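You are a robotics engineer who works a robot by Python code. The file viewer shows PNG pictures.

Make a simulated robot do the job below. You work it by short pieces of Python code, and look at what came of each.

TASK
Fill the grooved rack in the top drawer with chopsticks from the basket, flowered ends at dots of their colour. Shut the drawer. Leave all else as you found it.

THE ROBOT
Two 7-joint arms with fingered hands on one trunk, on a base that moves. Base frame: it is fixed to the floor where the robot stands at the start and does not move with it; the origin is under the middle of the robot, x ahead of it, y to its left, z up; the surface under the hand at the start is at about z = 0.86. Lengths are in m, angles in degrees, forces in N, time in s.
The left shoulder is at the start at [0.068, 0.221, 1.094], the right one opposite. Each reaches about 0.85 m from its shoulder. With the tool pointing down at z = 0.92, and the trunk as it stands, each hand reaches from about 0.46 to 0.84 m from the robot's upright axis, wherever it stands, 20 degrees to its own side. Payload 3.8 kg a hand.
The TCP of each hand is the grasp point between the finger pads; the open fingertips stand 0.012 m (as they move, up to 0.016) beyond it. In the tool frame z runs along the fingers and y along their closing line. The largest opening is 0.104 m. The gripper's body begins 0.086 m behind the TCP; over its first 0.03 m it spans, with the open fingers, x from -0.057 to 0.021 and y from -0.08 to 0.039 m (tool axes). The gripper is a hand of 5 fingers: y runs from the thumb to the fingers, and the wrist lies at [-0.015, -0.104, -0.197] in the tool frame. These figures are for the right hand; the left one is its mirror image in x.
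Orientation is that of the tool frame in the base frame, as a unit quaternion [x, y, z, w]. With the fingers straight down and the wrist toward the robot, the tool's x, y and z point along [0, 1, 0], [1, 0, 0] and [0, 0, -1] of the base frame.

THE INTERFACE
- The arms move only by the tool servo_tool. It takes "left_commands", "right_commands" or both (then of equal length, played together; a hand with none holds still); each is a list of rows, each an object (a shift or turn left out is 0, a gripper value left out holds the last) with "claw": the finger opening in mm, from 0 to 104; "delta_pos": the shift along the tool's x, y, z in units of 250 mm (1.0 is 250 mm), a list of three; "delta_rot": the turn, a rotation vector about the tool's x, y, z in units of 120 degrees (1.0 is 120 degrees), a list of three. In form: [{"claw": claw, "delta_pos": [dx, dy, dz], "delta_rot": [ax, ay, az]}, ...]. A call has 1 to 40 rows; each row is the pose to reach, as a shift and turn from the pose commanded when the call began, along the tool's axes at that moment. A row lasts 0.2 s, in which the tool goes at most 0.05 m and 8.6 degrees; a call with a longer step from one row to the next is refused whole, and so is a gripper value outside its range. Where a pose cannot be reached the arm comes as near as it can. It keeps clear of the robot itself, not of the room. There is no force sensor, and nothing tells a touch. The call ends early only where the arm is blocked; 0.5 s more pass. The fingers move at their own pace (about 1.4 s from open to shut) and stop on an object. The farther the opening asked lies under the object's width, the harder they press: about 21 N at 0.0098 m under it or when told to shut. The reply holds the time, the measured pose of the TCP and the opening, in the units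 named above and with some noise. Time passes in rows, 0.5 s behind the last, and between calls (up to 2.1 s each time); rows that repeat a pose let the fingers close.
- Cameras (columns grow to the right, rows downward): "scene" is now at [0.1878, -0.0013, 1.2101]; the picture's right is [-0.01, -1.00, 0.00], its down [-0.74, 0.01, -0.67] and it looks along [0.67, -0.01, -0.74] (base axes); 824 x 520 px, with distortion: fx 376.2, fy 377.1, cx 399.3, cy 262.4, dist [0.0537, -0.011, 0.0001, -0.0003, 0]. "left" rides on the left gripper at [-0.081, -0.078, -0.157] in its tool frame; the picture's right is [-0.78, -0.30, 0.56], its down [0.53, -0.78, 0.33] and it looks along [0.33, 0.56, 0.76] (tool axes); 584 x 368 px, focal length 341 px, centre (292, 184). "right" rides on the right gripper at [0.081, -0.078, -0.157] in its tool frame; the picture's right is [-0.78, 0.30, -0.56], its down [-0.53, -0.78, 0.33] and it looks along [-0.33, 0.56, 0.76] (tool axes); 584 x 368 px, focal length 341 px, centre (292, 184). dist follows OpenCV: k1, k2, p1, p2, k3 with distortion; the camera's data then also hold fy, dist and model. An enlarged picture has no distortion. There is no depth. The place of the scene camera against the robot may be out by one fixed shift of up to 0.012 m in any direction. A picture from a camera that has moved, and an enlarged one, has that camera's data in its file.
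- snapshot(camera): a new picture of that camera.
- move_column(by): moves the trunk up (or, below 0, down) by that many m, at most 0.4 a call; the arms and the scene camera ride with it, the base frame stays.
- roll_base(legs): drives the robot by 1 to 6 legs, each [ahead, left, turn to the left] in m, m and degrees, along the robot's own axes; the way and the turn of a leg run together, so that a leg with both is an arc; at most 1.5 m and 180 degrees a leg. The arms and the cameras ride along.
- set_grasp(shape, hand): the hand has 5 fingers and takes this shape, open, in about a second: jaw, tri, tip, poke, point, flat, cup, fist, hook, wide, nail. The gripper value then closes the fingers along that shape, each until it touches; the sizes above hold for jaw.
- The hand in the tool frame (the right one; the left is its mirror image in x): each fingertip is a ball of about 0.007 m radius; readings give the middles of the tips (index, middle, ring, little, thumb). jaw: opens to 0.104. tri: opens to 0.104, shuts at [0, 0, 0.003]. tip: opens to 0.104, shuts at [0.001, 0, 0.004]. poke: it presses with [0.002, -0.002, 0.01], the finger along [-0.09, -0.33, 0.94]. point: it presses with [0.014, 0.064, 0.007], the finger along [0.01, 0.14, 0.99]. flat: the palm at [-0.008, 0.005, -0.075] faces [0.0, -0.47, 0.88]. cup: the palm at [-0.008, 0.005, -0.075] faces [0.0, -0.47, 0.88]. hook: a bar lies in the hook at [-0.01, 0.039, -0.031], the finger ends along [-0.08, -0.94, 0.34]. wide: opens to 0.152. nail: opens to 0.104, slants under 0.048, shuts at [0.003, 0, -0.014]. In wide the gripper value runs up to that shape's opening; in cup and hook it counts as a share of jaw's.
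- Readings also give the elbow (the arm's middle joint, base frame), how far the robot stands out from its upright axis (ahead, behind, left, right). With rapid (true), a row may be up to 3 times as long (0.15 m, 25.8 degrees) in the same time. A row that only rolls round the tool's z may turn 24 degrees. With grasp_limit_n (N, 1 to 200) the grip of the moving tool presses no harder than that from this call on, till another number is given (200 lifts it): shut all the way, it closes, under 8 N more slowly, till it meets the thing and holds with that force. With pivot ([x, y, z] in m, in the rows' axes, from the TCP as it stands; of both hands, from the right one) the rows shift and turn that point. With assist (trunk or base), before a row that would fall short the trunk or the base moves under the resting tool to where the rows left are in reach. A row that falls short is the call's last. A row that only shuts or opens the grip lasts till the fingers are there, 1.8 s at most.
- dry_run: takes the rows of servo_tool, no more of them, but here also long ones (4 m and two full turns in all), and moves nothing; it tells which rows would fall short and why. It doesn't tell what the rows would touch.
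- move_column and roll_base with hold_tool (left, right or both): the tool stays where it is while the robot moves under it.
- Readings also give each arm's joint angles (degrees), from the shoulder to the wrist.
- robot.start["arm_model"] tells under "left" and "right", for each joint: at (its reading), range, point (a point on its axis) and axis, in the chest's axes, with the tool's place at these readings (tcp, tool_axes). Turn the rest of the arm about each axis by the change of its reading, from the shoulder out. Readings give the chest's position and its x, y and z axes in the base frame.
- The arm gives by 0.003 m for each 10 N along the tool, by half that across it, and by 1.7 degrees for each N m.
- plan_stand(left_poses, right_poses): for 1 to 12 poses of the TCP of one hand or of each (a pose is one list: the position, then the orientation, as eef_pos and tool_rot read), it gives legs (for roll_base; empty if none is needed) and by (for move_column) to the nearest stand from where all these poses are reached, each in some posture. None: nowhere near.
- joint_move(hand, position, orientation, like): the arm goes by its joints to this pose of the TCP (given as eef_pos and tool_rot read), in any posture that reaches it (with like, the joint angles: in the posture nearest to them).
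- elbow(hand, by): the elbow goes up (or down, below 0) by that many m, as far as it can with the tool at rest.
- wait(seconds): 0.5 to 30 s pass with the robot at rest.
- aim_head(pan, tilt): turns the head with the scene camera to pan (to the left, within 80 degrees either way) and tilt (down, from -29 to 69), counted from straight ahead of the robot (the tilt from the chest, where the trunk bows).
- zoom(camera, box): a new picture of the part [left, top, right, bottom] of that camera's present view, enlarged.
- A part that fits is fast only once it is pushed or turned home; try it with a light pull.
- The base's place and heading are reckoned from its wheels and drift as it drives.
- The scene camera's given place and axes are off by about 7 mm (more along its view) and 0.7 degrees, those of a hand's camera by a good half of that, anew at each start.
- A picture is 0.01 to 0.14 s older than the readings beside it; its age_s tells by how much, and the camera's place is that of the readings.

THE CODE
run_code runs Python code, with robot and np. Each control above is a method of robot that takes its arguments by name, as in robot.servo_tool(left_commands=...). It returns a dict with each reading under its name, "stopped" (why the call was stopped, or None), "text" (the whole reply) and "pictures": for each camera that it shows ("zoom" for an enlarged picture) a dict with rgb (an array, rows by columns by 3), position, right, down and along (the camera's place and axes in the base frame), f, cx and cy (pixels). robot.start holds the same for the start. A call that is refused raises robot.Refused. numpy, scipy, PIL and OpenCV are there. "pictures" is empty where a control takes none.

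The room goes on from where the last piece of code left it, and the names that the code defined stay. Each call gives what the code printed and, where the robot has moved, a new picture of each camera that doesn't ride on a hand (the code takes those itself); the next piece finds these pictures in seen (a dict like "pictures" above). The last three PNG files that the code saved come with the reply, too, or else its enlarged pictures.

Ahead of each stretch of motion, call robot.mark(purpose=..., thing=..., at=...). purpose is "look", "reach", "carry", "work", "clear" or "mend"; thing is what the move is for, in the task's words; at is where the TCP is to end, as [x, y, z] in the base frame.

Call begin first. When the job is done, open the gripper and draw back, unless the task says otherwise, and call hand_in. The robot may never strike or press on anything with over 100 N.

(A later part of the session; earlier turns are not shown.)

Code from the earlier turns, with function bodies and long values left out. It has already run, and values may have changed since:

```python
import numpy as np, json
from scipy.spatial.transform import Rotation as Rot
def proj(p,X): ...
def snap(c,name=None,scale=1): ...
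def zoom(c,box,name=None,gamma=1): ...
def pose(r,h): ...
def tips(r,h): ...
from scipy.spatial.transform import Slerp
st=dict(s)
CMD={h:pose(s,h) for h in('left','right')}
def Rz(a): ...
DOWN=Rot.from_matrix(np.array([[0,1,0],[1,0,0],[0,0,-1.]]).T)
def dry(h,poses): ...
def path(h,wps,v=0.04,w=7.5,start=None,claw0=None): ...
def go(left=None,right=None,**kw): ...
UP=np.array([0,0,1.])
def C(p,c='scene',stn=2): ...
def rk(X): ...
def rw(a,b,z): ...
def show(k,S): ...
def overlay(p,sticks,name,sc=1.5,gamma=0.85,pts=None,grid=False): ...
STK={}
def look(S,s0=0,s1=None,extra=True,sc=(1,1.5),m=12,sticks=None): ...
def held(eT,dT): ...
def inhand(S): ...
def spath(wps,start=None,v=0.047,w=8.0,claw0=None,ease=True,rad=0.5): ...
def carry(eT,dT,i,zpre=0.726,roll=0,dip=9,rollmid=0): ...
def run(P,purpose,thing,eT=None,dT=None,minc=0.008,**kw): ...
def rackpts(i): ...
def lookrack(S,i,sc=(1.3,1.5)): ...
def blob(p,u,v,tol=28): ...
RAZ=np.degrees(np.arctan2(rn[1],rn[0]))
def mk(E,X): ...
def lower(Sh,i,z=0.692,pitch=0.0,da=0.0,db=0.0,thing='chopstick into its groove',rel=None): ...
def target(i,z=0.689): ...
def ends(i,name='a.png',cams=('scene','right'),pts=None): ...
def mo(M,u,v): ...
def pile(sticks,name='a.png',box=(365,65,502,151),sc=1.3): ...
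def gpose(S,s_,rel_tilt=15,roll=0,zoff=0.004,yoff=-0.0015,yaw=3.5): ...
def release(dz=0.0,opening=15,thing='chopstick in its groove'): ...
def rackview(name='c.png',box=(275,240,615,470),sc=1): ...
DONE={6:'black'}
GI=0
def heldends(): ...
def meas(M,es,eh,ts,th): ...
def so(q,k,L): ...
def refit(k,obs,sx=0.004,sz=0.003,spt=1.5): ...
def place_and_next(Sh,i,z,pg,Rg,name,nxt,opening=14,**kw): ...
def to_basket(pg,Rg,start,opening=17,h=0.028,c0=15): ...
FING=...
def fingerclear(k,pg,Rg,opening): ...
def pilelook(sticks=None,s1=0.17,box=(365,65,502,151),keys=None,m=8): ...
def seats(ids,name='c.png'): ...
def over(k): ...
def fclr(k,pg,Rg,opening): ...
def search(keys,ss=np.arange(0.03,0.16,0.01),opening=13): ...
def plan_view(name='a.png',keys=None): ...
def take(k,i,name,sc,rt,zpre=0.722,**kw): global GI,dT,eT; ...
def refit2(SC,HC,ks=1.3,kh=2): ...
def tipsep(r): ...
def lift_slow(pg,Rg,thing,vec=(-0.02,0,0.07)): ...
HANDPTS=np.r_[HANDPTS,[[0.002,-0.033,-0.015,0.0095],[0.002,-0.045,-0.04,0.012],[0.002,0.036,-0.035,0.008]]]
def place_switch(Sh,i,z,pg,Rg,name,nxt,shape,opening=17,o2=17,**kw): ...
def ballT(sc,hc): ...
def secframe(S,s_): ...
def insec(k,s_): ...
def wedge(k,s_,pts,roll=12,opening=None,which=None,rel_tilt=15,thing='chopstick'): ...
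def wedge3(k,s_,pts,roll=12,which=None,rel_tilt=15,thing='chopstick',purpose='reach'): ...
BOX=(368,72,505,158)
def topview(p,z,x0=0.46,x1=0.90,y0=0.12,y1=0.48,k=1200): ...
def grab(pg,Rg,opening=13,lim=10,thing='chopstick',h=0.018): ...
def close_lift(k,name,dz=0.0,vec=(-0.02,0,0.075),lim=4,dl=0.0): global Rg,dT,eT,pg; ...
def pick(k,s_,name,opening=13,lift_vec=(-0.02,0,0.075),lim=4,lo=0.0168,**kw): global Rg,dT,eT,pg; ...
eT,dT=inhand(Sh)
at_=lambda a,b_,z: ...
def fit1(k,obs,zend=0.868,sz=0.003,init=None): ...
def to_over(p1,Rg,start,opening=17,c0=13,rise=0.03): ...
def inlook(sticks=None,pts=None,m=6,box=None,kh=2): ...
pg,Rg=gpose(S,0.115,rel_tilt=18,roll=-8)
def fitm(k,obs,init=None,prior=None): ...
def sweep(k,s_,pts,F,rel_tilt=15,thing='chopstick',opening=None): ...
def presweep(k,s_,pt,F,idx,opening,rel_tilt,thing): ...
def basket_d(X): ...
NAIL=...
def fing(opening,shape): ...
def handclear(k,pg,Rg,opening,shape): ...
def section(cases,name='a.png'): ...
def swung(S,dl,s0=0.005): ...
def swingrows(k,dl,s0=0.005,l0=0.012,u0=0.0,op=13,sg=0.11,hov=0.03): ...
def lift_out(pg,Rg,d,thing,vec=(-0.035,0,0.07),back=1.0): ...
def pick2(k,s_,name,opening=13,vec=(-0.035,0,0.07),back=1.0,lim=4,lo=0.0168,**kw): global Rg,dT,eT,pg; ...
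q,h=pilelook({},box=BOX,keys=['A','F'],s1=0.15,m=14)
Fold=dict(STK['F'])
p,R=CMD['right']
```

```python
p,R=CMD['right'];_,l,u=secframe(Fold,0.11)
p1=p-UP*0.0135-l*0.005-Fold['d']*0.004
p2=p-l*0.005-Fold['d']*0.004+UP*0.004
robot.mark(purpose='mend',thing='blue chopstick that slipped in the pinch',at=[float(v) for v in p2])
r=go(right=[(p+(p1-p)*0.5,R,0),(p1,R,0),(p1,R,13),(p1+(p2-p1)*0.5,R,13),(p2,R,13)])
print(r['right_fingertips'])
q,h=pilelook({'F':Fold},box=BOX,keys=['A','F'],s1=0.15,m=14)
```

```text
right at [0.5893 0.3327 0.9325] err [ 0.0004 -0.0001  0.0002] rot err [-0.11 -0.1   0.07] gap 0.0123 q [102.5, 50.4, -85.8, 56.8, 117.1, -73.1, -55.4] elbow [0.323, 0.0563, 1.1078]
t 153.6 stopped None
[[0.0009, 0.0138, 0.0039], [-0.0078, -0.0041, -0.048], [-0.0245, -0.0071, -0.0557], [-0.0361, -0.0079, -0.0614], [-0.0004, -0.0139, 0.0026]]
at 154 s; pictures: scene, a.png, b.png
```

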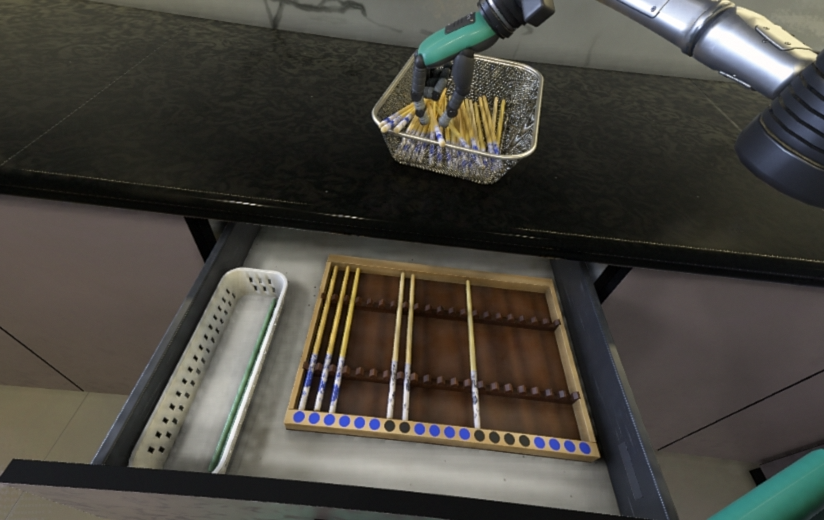

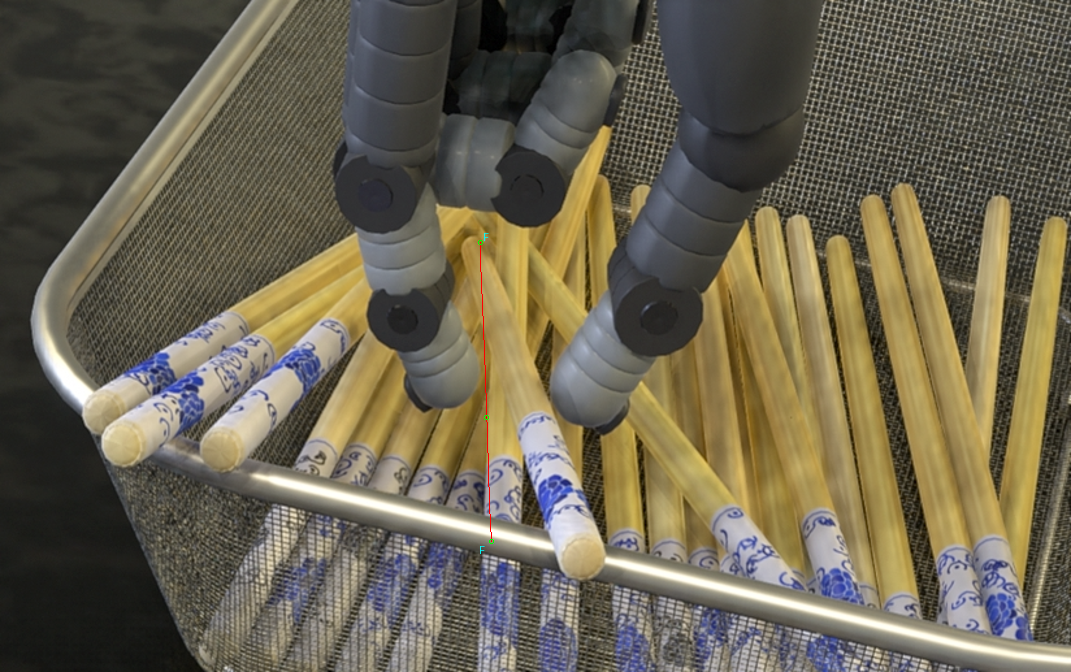

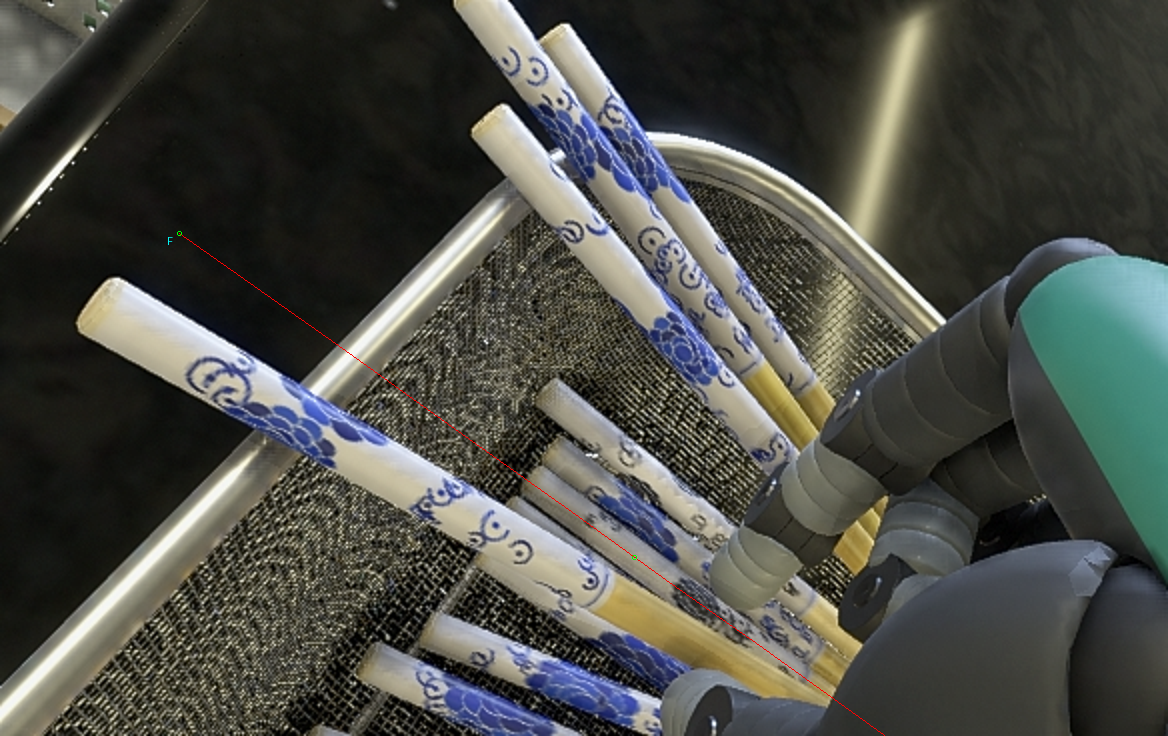

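```python
refit2({'F':[('e',582,557),('s',542,436),('t',473,246)]},{'F':[('e',101,306),('s',601,590),('o',790,688)]})
S=STK['F'];e_,d_=inhand(S)
for s_,w in((0.002,67),(0.085,45)):
    X=S['e']+S['d']*s_;print('dia',s_,w/2/h['f']*((X-h['position'])@h['along']))
p,R=CMD['right']
ps=C(snap('scene'));u_,v_=proj(ps,p)[0]
q1=C(zoom('scene',[u_-34,v_-24,u_+35,v_+20]));overlay(q1,{'F':S},'a.png',1.3,pts=tips(st,'right')[[0,4]])
ph=C(snap('right'),'right');u_,v_=proj(ph,p)[0]
h1=C(zoom('right',[u_-55,v_-32,u_+42,v_+29]),'right');overlay(h1,{'F':S},'b.png',2,pts=tips(st,'right')[[0,4]])
```

```text
F end [0.4825 0.3163 0.9555] az 6.6 pitch -15.4 L 0.2590 cost 7.8 tip [0.7305 0.3451 0.8867]
in tool: dir [-0.9577  0.1264  0.2584] yaw 7.5 tilt 15.0 grip at 0.1099 nearest [ 0.0011 -0.0042  0.0061]
dia 0.002 0.007944407080186762
dia 0.085 0.007446664443023164
at 154 s; pictures: a.png, b.png
```

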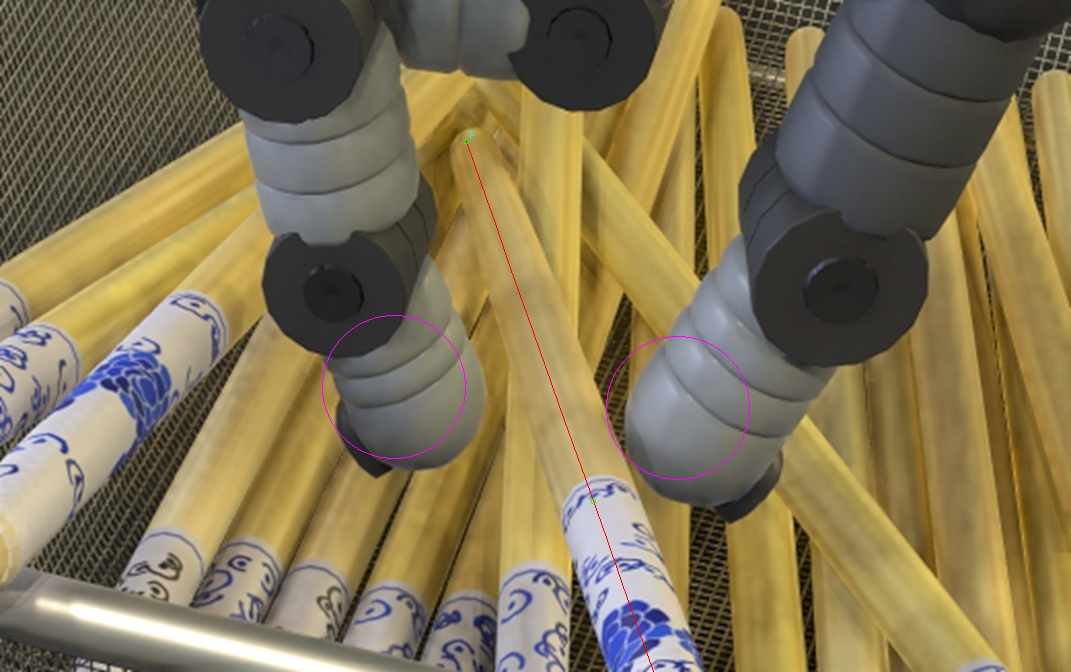

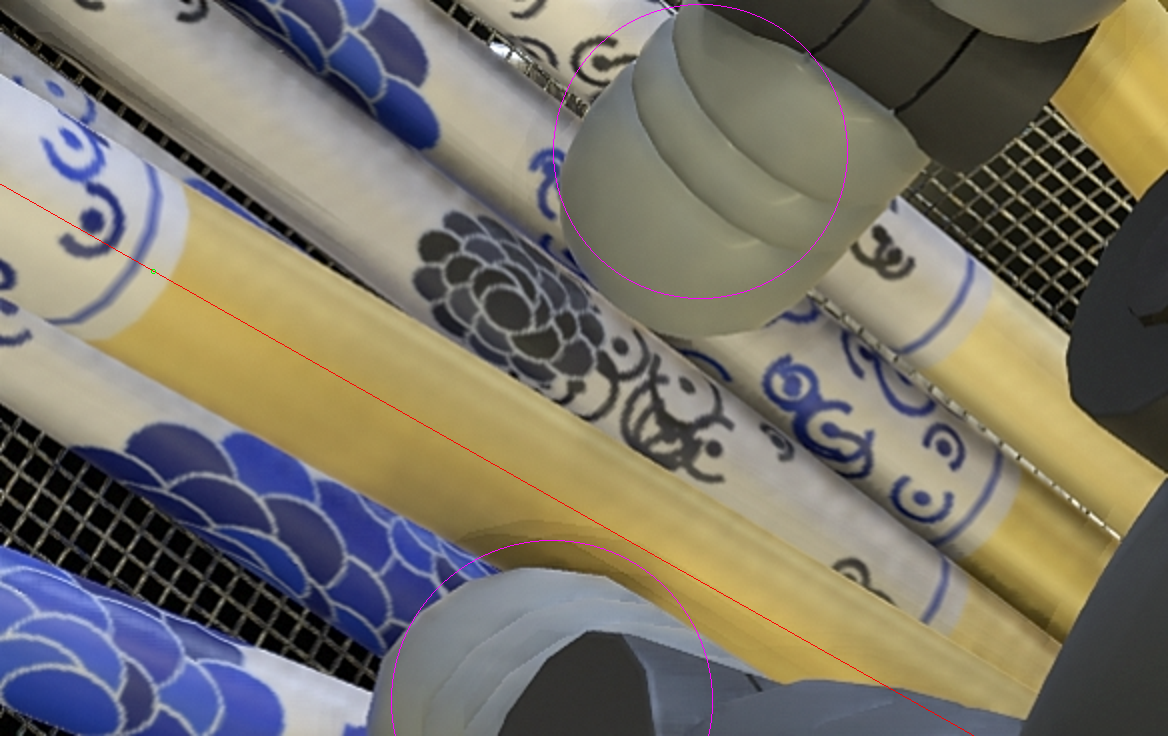

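```python
obs0=so(q,1.3,[('e',582,557),('t',473,246)])+so(h,2,[('e',101,306),('s',601,590)])
q,h=q1,h1
bi=ballT((416,398),(707,190));bt=ballT((697,433),(535,725))
fitm('F',obs0+so(q1,1.3,[('o',598,480),('o',526,300),('o',656,660),('o',560,385)]*2)+so(h1,2,[('o',300,349),('o',440,428),('o',150,266)]*2))
S=STK['F'];e_,d_=inhand(S)
m=(bi+bt)/2;s_=(m-e_)@d_;print('mid',m,'axis',(bi-bt)/np.linalg.norm(bi-bt),'stick-mid',e_+d_*s_-m,s_)
```

```text
[0.5896 0.3447 0.9275] [0.0006, 0.0006] tool [-0.0006  0.012   0.0046]
[0.5896 0.3172 0.9283] [0.0008, 0.0008] tool [-0.0009 -0.0155  0.0042]
F end [0.4826 0.3161 0.9562] az 6.6 pitch -15.5 L 0.2590 cost 4.6 tip [0.7305 0.3446 0.8868]
in tool: dir [-0.9574  0.125   0.2604] yaw 7.4 tilt 15.1 grip at 0.11 nearest [ 0.001  -0.0045  0.0057]
mid [-0.0007 -0.0018  0.0044] axis [0.0119 0.9998 0.016 ] stick-mid [ 0.0001 -0.0025  0.0017] 0.11164775674219103
at 154 s; pictures: none, as the robot has not moved
```

```python
HOLD=3.0
def mkrows(h,poses,start=None):
    p0,R0_=start or CMD[h]; rows=[]
    for p,R,c in poses:
        row={'delta_pos':[float(v) for v in R0_.inv().apply(np.array(p)-p0)/0.25],'delta_rot':[float(v) for v in np.degrees((R0_.inv()*R).as_rotvec())/120]}
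        if c is not None: row['claw']=float(HOLD if (h=='right' and c<1e-6) else c)
        rows.append(row)
    return rows
def close_at(k,s_,name,zoff=0.0044,yoff=-0.0018,lim=4,**kw):
    global eT,dT,pg,Rg
    S=STK[k];pg,Rg=gpose(S,s_,zoff=zoff,yoff=yoff,**kw)
    P=[(p,R,None) for p,R,c in path('right',[(pg,Rg,None)],v=0.01,w=6)]+[(pg,Rg,0)]
    robot.mark(purpose='reach',thing=name,at=[float(v) for v in pg])
    r=go(right=P,grasp_limit_n=lim);print('sep',round(tipsep(r),4),r['right_fingertips'][0],r['right_fingertips'][4])
    eT=Rg.inv().apply(S['e']-pg);dT=Rg.inv().apply(S['d']);return r
def closeup(sticks=None):
    global q,h
    p,R=CMD['right'];ps=C(snap('scene'));u_,v_=proj(ps,p)[0]
    q=C(zoom('scene',[u_-34,v_-22,u_+35,v_+22]));overlay(q,sticks or {},'a.png',1.3)
    ph=C(snap('right'),'right');u_,v_=proj(ph,p)[0]
    h=C(zoom('right',[u_-60,v_-34,u_+47,v_+33]),'right');overlay(h,sticks or {},'b.png',2)
r=close_at('F',0.111,'blue chopstick')
closeup({'F':STK['F']})
```

```text
right at [0.5883 0.3305 0.9294] err [-0.0005  0.0003 -0.0014] rot err [ 0.27 -0.24  0.14] gap 0.0071 q [101.9, 49.1, -84.8, 54.1, 118.2, -75.8, -60.3] elbow [0.3262, 0.0618, 1.1047]
t 155.2 stopped None
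sep 0.02 [0.0012, 0.009, 0.0043] [-0.0003, -0.0109, 0.0026]
at 155 s; pictures: scene, a.png, b.png
```

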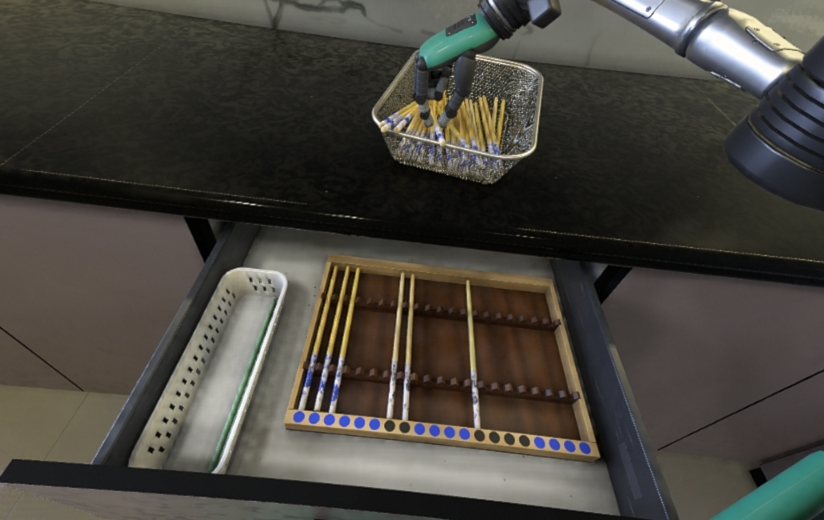

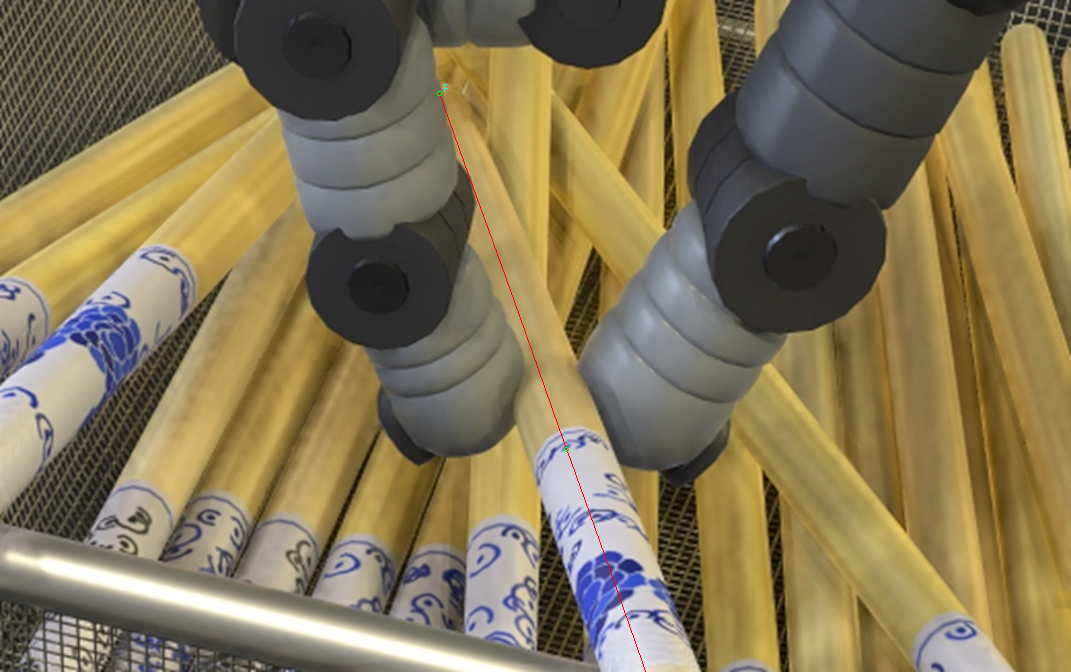

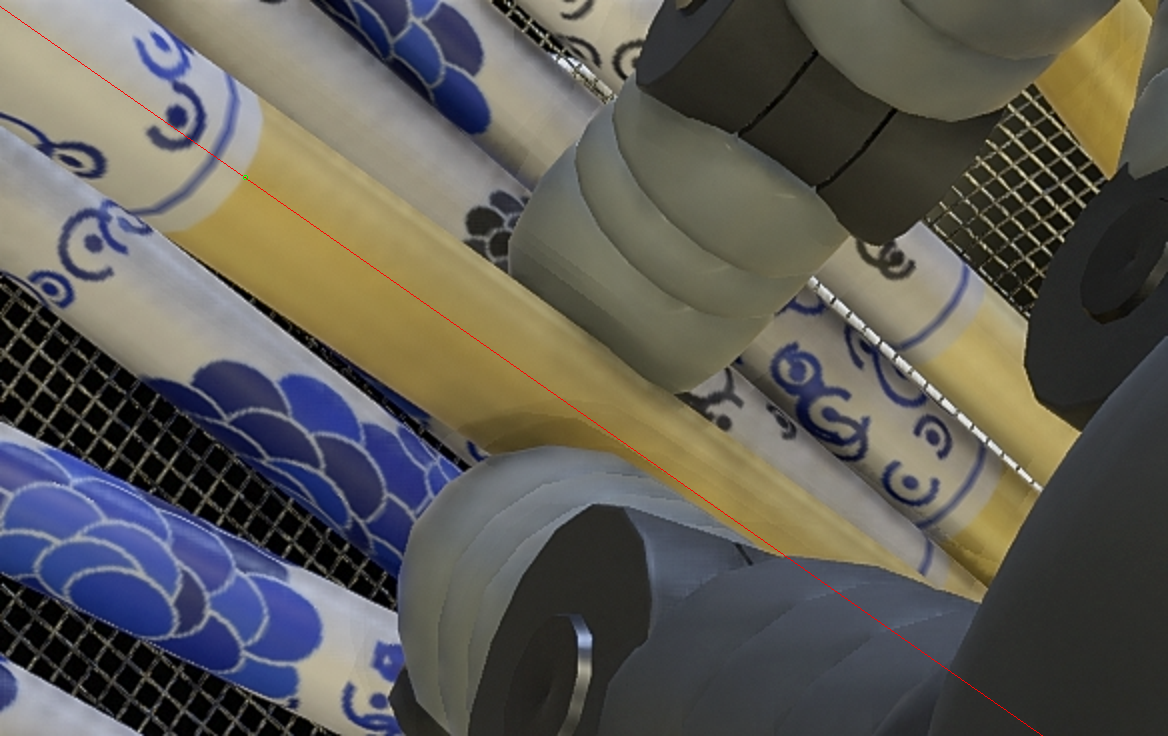

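```python
r=lift_out(pg,Rg,STK['F']['d'],'blue chopstick',(-0.045,0,0.07));print('sep',round(tipsep(r),4))
V=look(held(eT,dT))
```

```text
right at [0.5426 0.3319 1.0006] err [-0.0012  0.0017 -0.0002] rot err [0.03 0.1  0.03] gap 0.0052 q [107.6, 55.9, -82.0, 69.3, 115.8, -79.6, -47.9] elbow [0.3165, 0.0303, 1.1222]
t 156.9 stopped None
sep 0.019
at 157 s; pictures: scene, a.png, b.png
```

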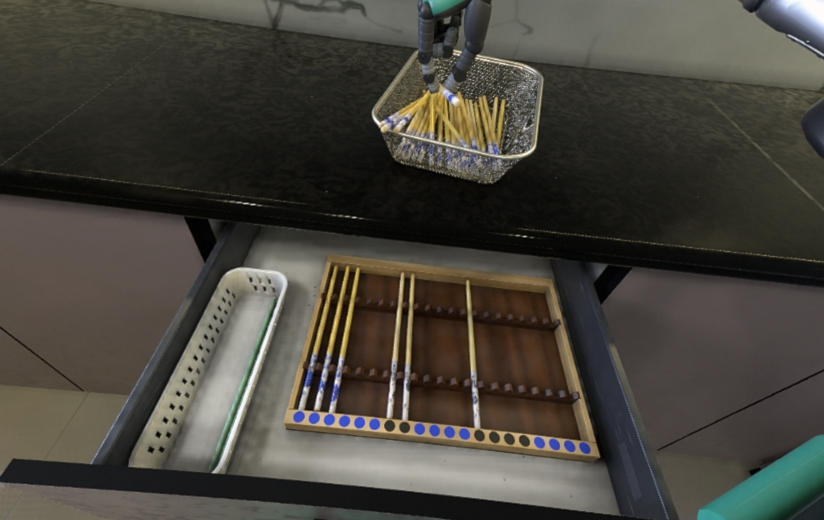

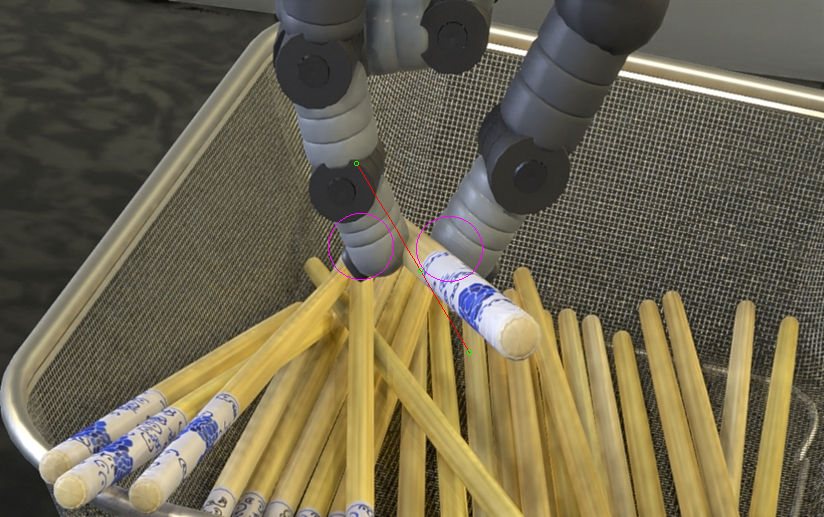

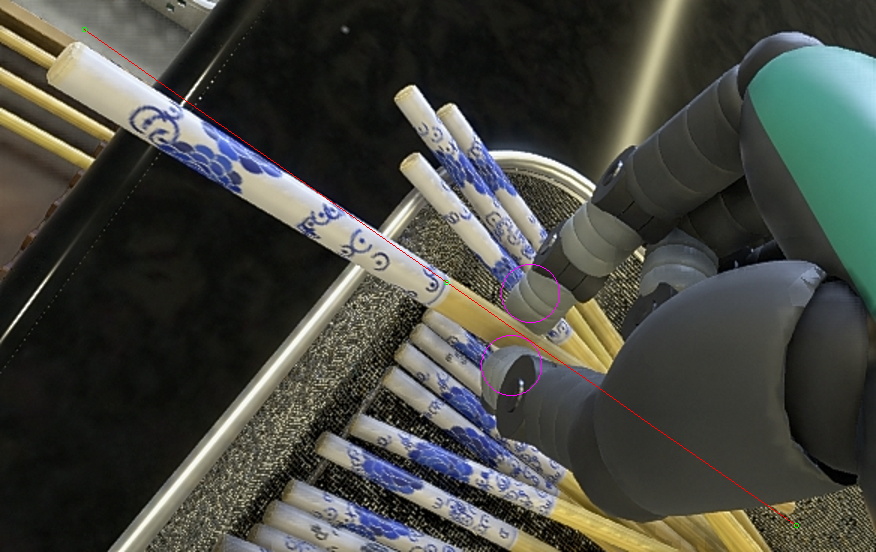

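```python
r=take('F',3,'blue chopstick',[('e',518,338),('s',439,268),('o',415,243)],[('e',65,63),('s',441,294),('o',490,324)],roll=8)
if r: print('sep',round(tipsep(r),4))
```

```text
F end [0.438  0.3098 1.029 ] az 9.7 pitch -16.8 L 0.2590 cost 0.3 tip [0.6824 0.3517 0.9541]
in tool: dir [-0.9535  0.1136  0.2791] yaw 6.8 tilt 16.2 grip at 0.1112 nearest [ 0.0009 -0.0023  0.004 ]
15 rows {'hand-rim': 0.029, 'stick-counter': 0.019, 'stick-rim': 0.022} every row is in reach
right at [0.3337 0.3922 0.7243] err [-0.0014 -0.0016 -0.002 ] rot err [-0.31 -0.2   0.27] gap 0.0058 q [78.6, 68.7, -102.3, 124.5, 25.7, -28.2, 27.9] elbow [0.2779, -0.0386, 1.0402]
t 160.7 stopped None
sep 0.0199
at 161 s; pictures: scene
```

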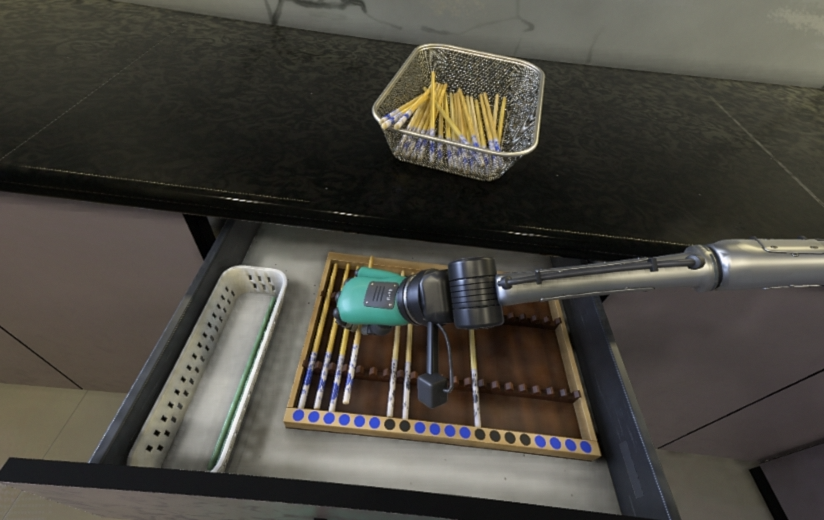

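```python
M=ends(GI,pts=heldends())
```

```text
at 161 s; pictures: a.png
```

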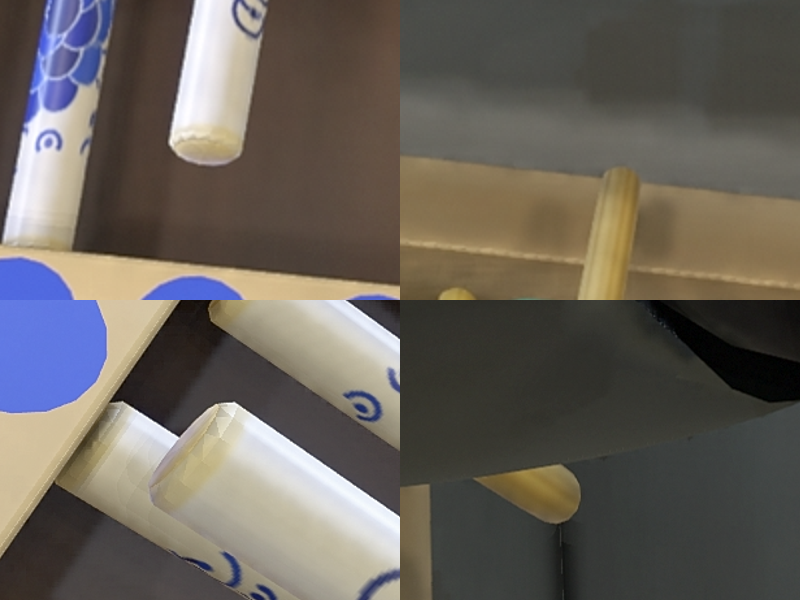

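```python
Sh=meas(M,(206,148),(188,455),(622,178),(564,503))
q=pile(STK,'a.png',box=(372,66,509,152))
for k in 'DBG':
    for s_ in (0.0,0.08,0.11,0.14): print(k,s_,{a:(float(b[0]),float(b[1])) for a,b in insec(k,s_).items()})
```

```text
end [ 0.0107 -0.0602  0.7219] 0.0004 tip [ 0.2694 -0.0639  0.7175] 0.0009 L 0.2588 fit [ 0.0103 -0.0601  0.7217] [ 0.2693 -0.0641  0.7182] cost 2.4 groove b -0.0597
D 0.0 {'A': (21.8, 2.5), 'B': (13.6, 1.9)}
D 0.08 {'A': (18.0, -0.5), 'B': (9.3, -2.0), 'L1': (6.8, -47.1), 'L2': (2.0, -57.0), 'L3': (-6.2, -58.7), 'L4': (-15.8, -58.7), 'L5': (-24.0, -63.2)}
D 0.11 {'A': (16.5, -1.6), 'B': (7.8, -3.4), 'G': (-37.7, -44.3), 'L1': (7.4, -42.0), 'L2': (1.5, -49.3), 'L3': (-6.5, -50.9), 'L4': (-15.6, -51.0), 'L5': (-23.5, -54.7)}
D 0.14 {'A': (15.0, -2.7), 'B': (6.2, -4.9), 'G': (-31.3, -34.1), 'L1': (8.0, -37.0), 'L2': (1.1, -41.7), 'L3': (-6.7, -43.1), 'L4': (-15.4, -43.4), 'L5': (-23.0, -46.1)}
B 0.0 {}
B 0.08 {'A': (8.6, 1.2), 'D': (-10.1, 1.4), 'L1': (-4.4, -48.9), 'L2': (-8.8, -60.4)}
B 0.11 {'A': (8.7, 1.5), 'D': (-8.5, 2.8), 'L1': (-2.1, -42.3), 'L2': (-7.5, -51.2), 'L3': (-15.6, -52.9), 'L4': (-25.0, -52.9), 'L5': (-33.2, -57.2)}
B 0.14 {'A': (8.8, 1.8), 'D': (-6.9, 4.2), 'L1': (0.2, -35.7), 'L2': (-6.3, -42.0), 'L3': (-14.2, -43.6), 'L4': (-23.2, -43.7), 'L5': (-31.0, -47.1)}
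G 0.0 {'U': (-11.9, 1.3), 'W': (-28.6, 1.8), 'L4': (31.4, -3.1), 'X': (-36.6, 1.6), 'L5': (22.8, -7.9)}
G 0.08 {'B': (39.5, 33.0), 'D': (32.4, 36.9), 'U': (-14.8, -9.5), 'W': (-27.9, -8.4), 'P': (-34.4, 5.6), 'L1': (39.6, -2.7), 'L2': (32.6, -7.7), 'L3': (24.6, -9.1), 'L4': (15.7, -9.3), 'X': (-37.1, -8.9), 'L5': (7.9, -11.8)}
G 0.11 {'B': (31.4, 20.9), 'D': (26.2, 26.6), 'U': (-15.9, -13.6), 'W': (-27.6, -12.3), 'P': (-23.4, 1.8), 'L1': (34.1, -7.6), 'L2': (26.0, -10.0), 'L3': (18.2, -11.2), 'L4': (9.7, -11.6), 'X': (-37.2, -12.9), 'L5': (2.3, -13.2)}
G 0.14 {'A': (32.8, 12.2), 'B': (23.3, 8.8), 'D': (19.9, 16.3), 'U': (-17.0, -17.6), 'W': (-27.4, -16.1), 'P': (-12.4, -2.1), 'L1': (28.6, -12.4), 'L2': (19.5, -12.2), 'L3': (11.9, -13.4), 'L4': (3.8, -13.9), 'X': (-37.4, -16.8), 'L5': (-3.3, -14.6)}
at 161 s; pictures: a.png
```

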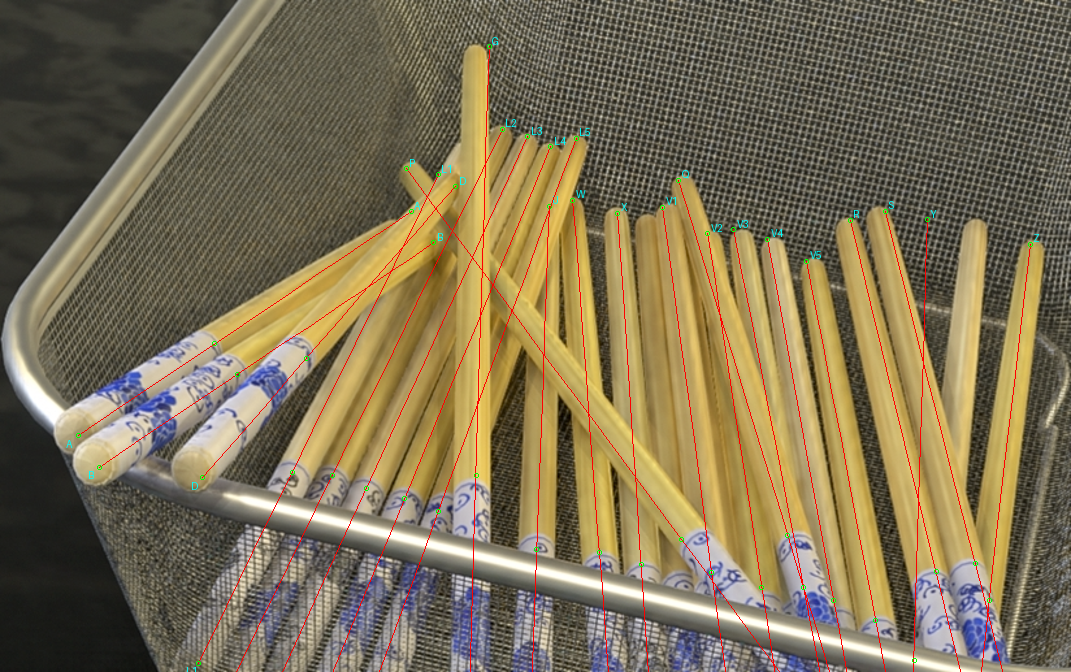

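```python
print(np.round(HANDPTS,3))
section([('D',0.12,dict(roll=30,zoff=0.0044,yoff=-0.0018),12,'tip'),('D',0.12,dict(roll=38,zoff=0.0044,yoff=-0.0018),12,'tip'),('G',0.10,dict(roll=6,zoff=0.0044,yoff=-0.0018),11,'tip')],'c.png')
for ro in(30,38,45):
    pg_,Rg_=gpose(STK['D'],0.12,roll=ro)
    X=pg_+Rg_.apply(HANDPTS[:,:3]);print(ro,np.round((basket_d(X)-HANDPTS[:,3])*1000))
    P=to_basket(pg_,Rg_,CMD['right'],opening=12)+[(pg_,Rg_,12)];print(dry('right',P)[:400])
```

```text
[[ 0.081 -0.078 -0.157  0.03 ]
 [ 0.04  -0.09  -0.16   0.015]
 [-0.015 -0.104 -0.197  0.05 ]
 [-0.015 -0.08  -0.15   0.04 ]
 [ 0.    -0.05  -0.11   0.028]
 [-0.035 -0.05  -0.11   0.025]
 [ 0.005  0.015 -0.08   0.02 ]
 [-0.04   0.012 -0.08   0.02 ]
 [ 0.    -0.04  -0.06   0.017]
 [ 0.    -0.033 -0.04   0.011]
 [ 0.    -0.022 -0.012  0.009]
 [ 0.     0.024 -0.04   0.01 ]
 [ 0.     0.018 -0.012  0.009]
 [-0.012  0.012 -0.03   0.009]
 [-0.03   0.01  -0.035  0.009]
 [-0.045  0.01  -0.045  0.009]
 [ 0.     0.015  0.004  0.008]
 [ 0.    -0.017  0.004  0.009]
 [ 0.002 -0.033 -0.015  0.01 ]
 [ 0.002 -0.045 -0.04   0.012]
 [ 0.002  0.036 -0.035  0.008]]
D 0.12 {'A': '-0.0', 'B': '1.0', 'basket': '13(4)'}
D 0.12 {'A': '1.8', 'B': '2.2', 'basket': '14(4)'}
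G 0.1 {'D': '-3.2', 'U': '-2.4', 'P': '-1.2', 'L4': '2.2', 'basket': '22(10)'}
30 [53. 70. 54. 42. 66. 64. 64. 69. 76. 70. 45. 35. 18. 36. 43. 52. 11. 30.
 54. 77. 30.]
every row is in reach
right fingertips at the last pose, as now bent (base frame): [[0.623, 0.371, 0.928], [0.621, 0.332, 0.975], [0.635, 0.321, 0.979], [0.645, 0.314, 0.984], [0.619, 0.355, 0.92]]
38 [35. 47. 30. 19. 51. 48. 69. 75. 73. 71. 44. 40. 22. 40. 47. 57. 12. 29.
 52. 73. 35.]
every row is in reach
right fingertips at the last pose, as now bent (base frame): [[0.623, 0.371, 0.93], [0.619, 0.325, 0.97], [0.633, 0.313, 0.973], [0.642, 0.306, 0.977], [0.618, 0.355, 0.919]]
45 [18. 27. 10. -2. 40. 36. 73. 79. 71. 70. 43. 45. 24. 43. 51. 62. 14. 27.
 50. 69. 40.]
every row is in reach
right fingertips at the last pose, as now bent (base frame): [[0.623, 0.37, 0.931], [0.617, 0.32, 0.965], [0.631, 0.308, 0.967], [0.64, 0.299, 0.97], [0.618, 0.356, 0.918]]
at 161 s; pictures: scene, c.png
```

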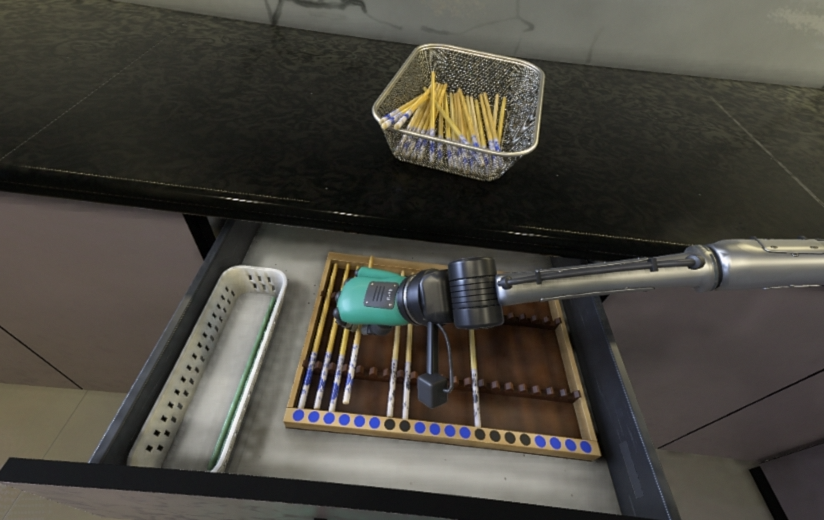

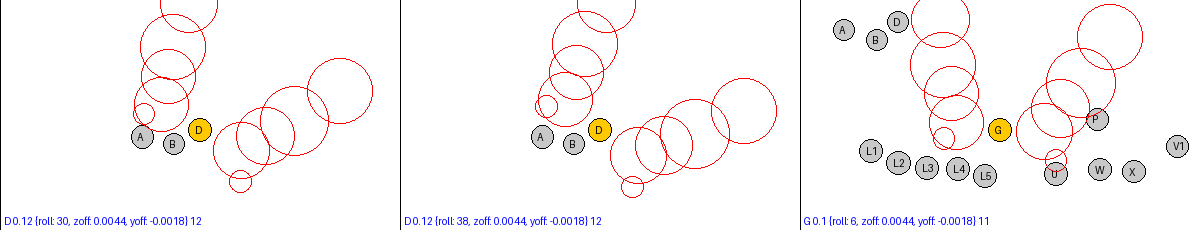

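```python
def to_pre(pg,Rg,start,opening=13,c0=13,back=0.007,side=0.0):
    """from the rack to just short of the grasp, the last stretch along the fingers"""
    p,R=start;q_=rk(p);g_=rk(pg);zt=Rg.apply([0,0,1.]);yt=Rg.apply([0,1.,0])
    pre=pg-zt*back+yt*side;p2=pg-zt*0.03+yt*side
    Rm=Rz(RAZ-4)*Rz(90)*DOWN;Rm2=Slerp([0,1],Rot.concatenate([Rm,Rg]))(0.5)
    bb=lambda u:q_[1]+(rk(p2)[1]-q_[1])*u
    w=[(p+UP*0.03,R,c0,0.035),(rw(0.115,bb(0.15),0.86),Rm,opening),(rw(0.15,bb(0.35),0.93),Rm,opening),(rw(0.27,bb(0.75),1.005),Rm2,opening),(rw(g_[0]-0.035,bb(1),max(1.0,p2[2]+0.025)),Rg,opening),(p2,Rg,opening,0.03),(pre,Rg,opening,0.012)]
    return spath(w,start=start,claw0=c0)
def place_pre(Sh,i,z,pg,Rg,name,nxt,rel=12,opening=13,back=0.007,side=0.0,**kw):
    P=lower(Sh,i,z,thing=name+' into its groove',**kw);p,R,_=P[-1]
    r=go(right=P+[(p,R,rel)])
    P0=(p+UP*0.008,R,rel)
    P=[P0]+to_pre(pg,Rg,P0[:2],opening,rel,back,side)
    return run(P,'reach',nxt+' in the basket')
pg,Rg=gpose(STK['D'],0.12,roll=35,zoff=0.0044,yoff=-0.0018)
r=place_pre(Sh,3,0.696,pg,Rg,'blue chopstick','blue chopstick',pitch=-3,back=0.010)
q,h=pilelook({k:STK[k] for k in 'ABD'},box=BOX,keys=['A','D'],s1=0.16,m=14)
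seats([2,3])
```

```text
turn [-0.1  2.2  0.9] shift [ 0.0004  0.0024 -0.0239]
right at [0.3344 0.394  0.7025] err [-0.0012 -0.0019 -0.0006] rot err [-0.07  0.19 -0.17] gap 0.0115 q [77.5, 66.4, -103.2, 120.0, 28.2, -24.5, 26.4] elbow [0.2848, -0.0232, 1.0308]
t 162.8 stopped None
16 rows {'hand-rim': 0.02} every row is in reach
right at [0.6198 0.3563 0.9361] err [-0.0003  0.0003 -0.0008] rot err [-0.   -0.06  0.32] gap 0.0136 q [86.7, 64.1, -77.4, 71.2, 144.9, -38.4, -65.9] elbow [0.2981, -0.0085, 1.0609]
t 166.6 stopped None
at 167 s; pictures: scene, a.png, b.png, c.png
```

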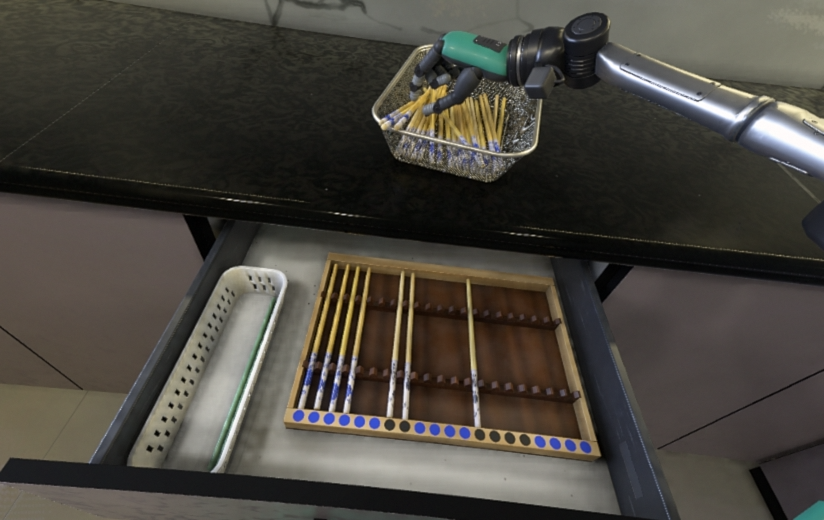

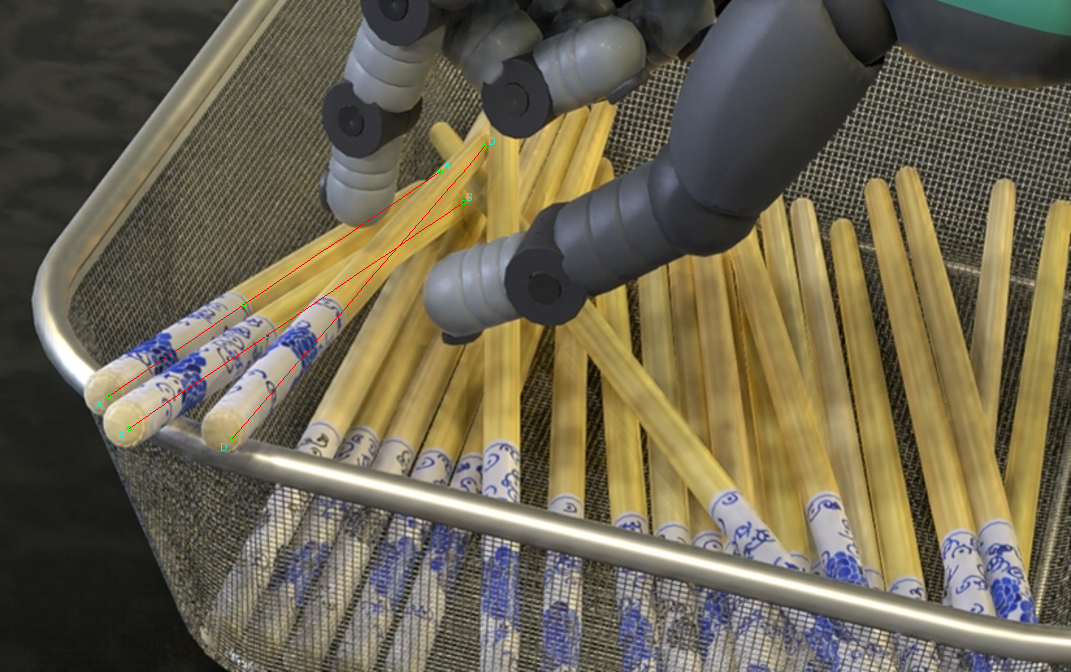

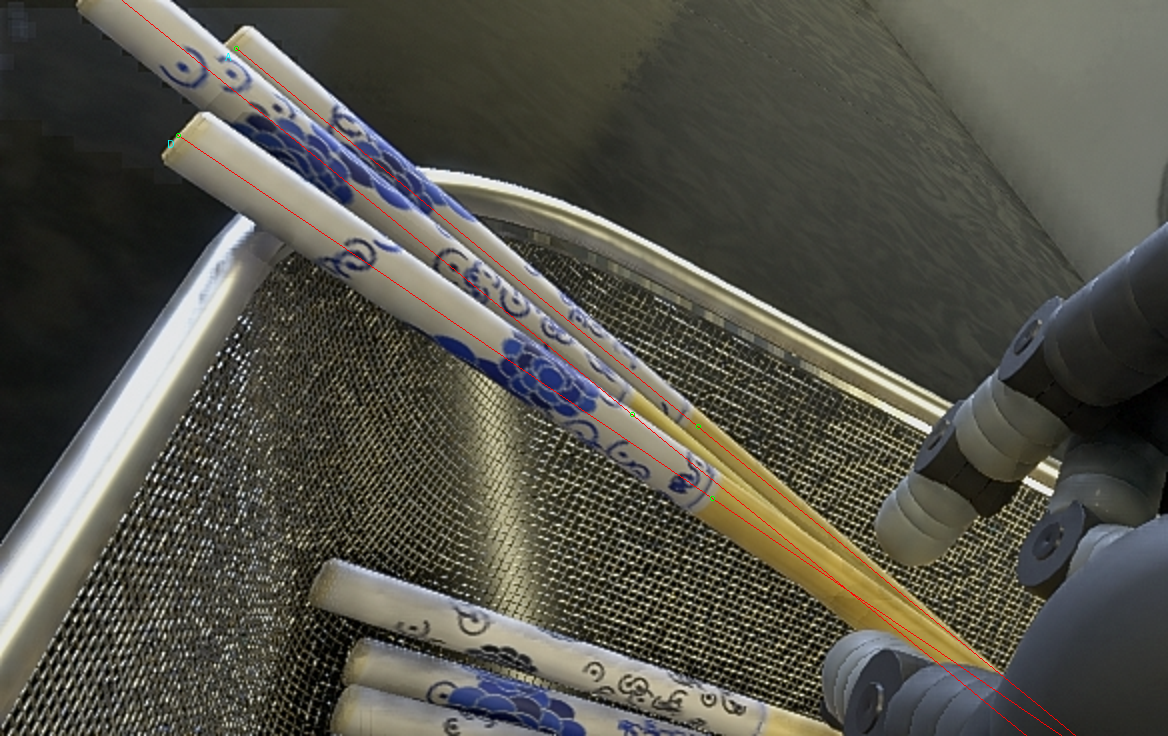

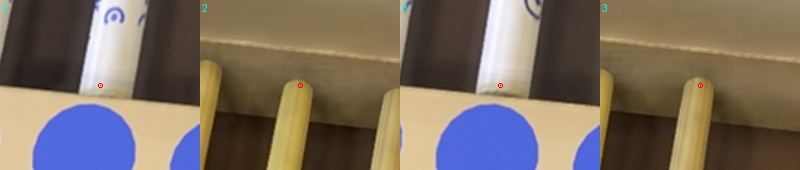

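```python
DONE[3]='blue' if isinstance(DONE,dict) else None
print(DONE)
obs0=so(q,1.3,[('e',227,428),('t',480,145)])+so(h,2,[('e',186,136),('s',707,492)])
closeup({k:STK[k] for k in 'ABD'})
```

```text
{6: 'black', 0: 'blue', 1: 'blue', 7: 'black', 2: 'blue', 12: 'black', 3: 'blue'}
at 167 s; pictures: a.png, b.png
```

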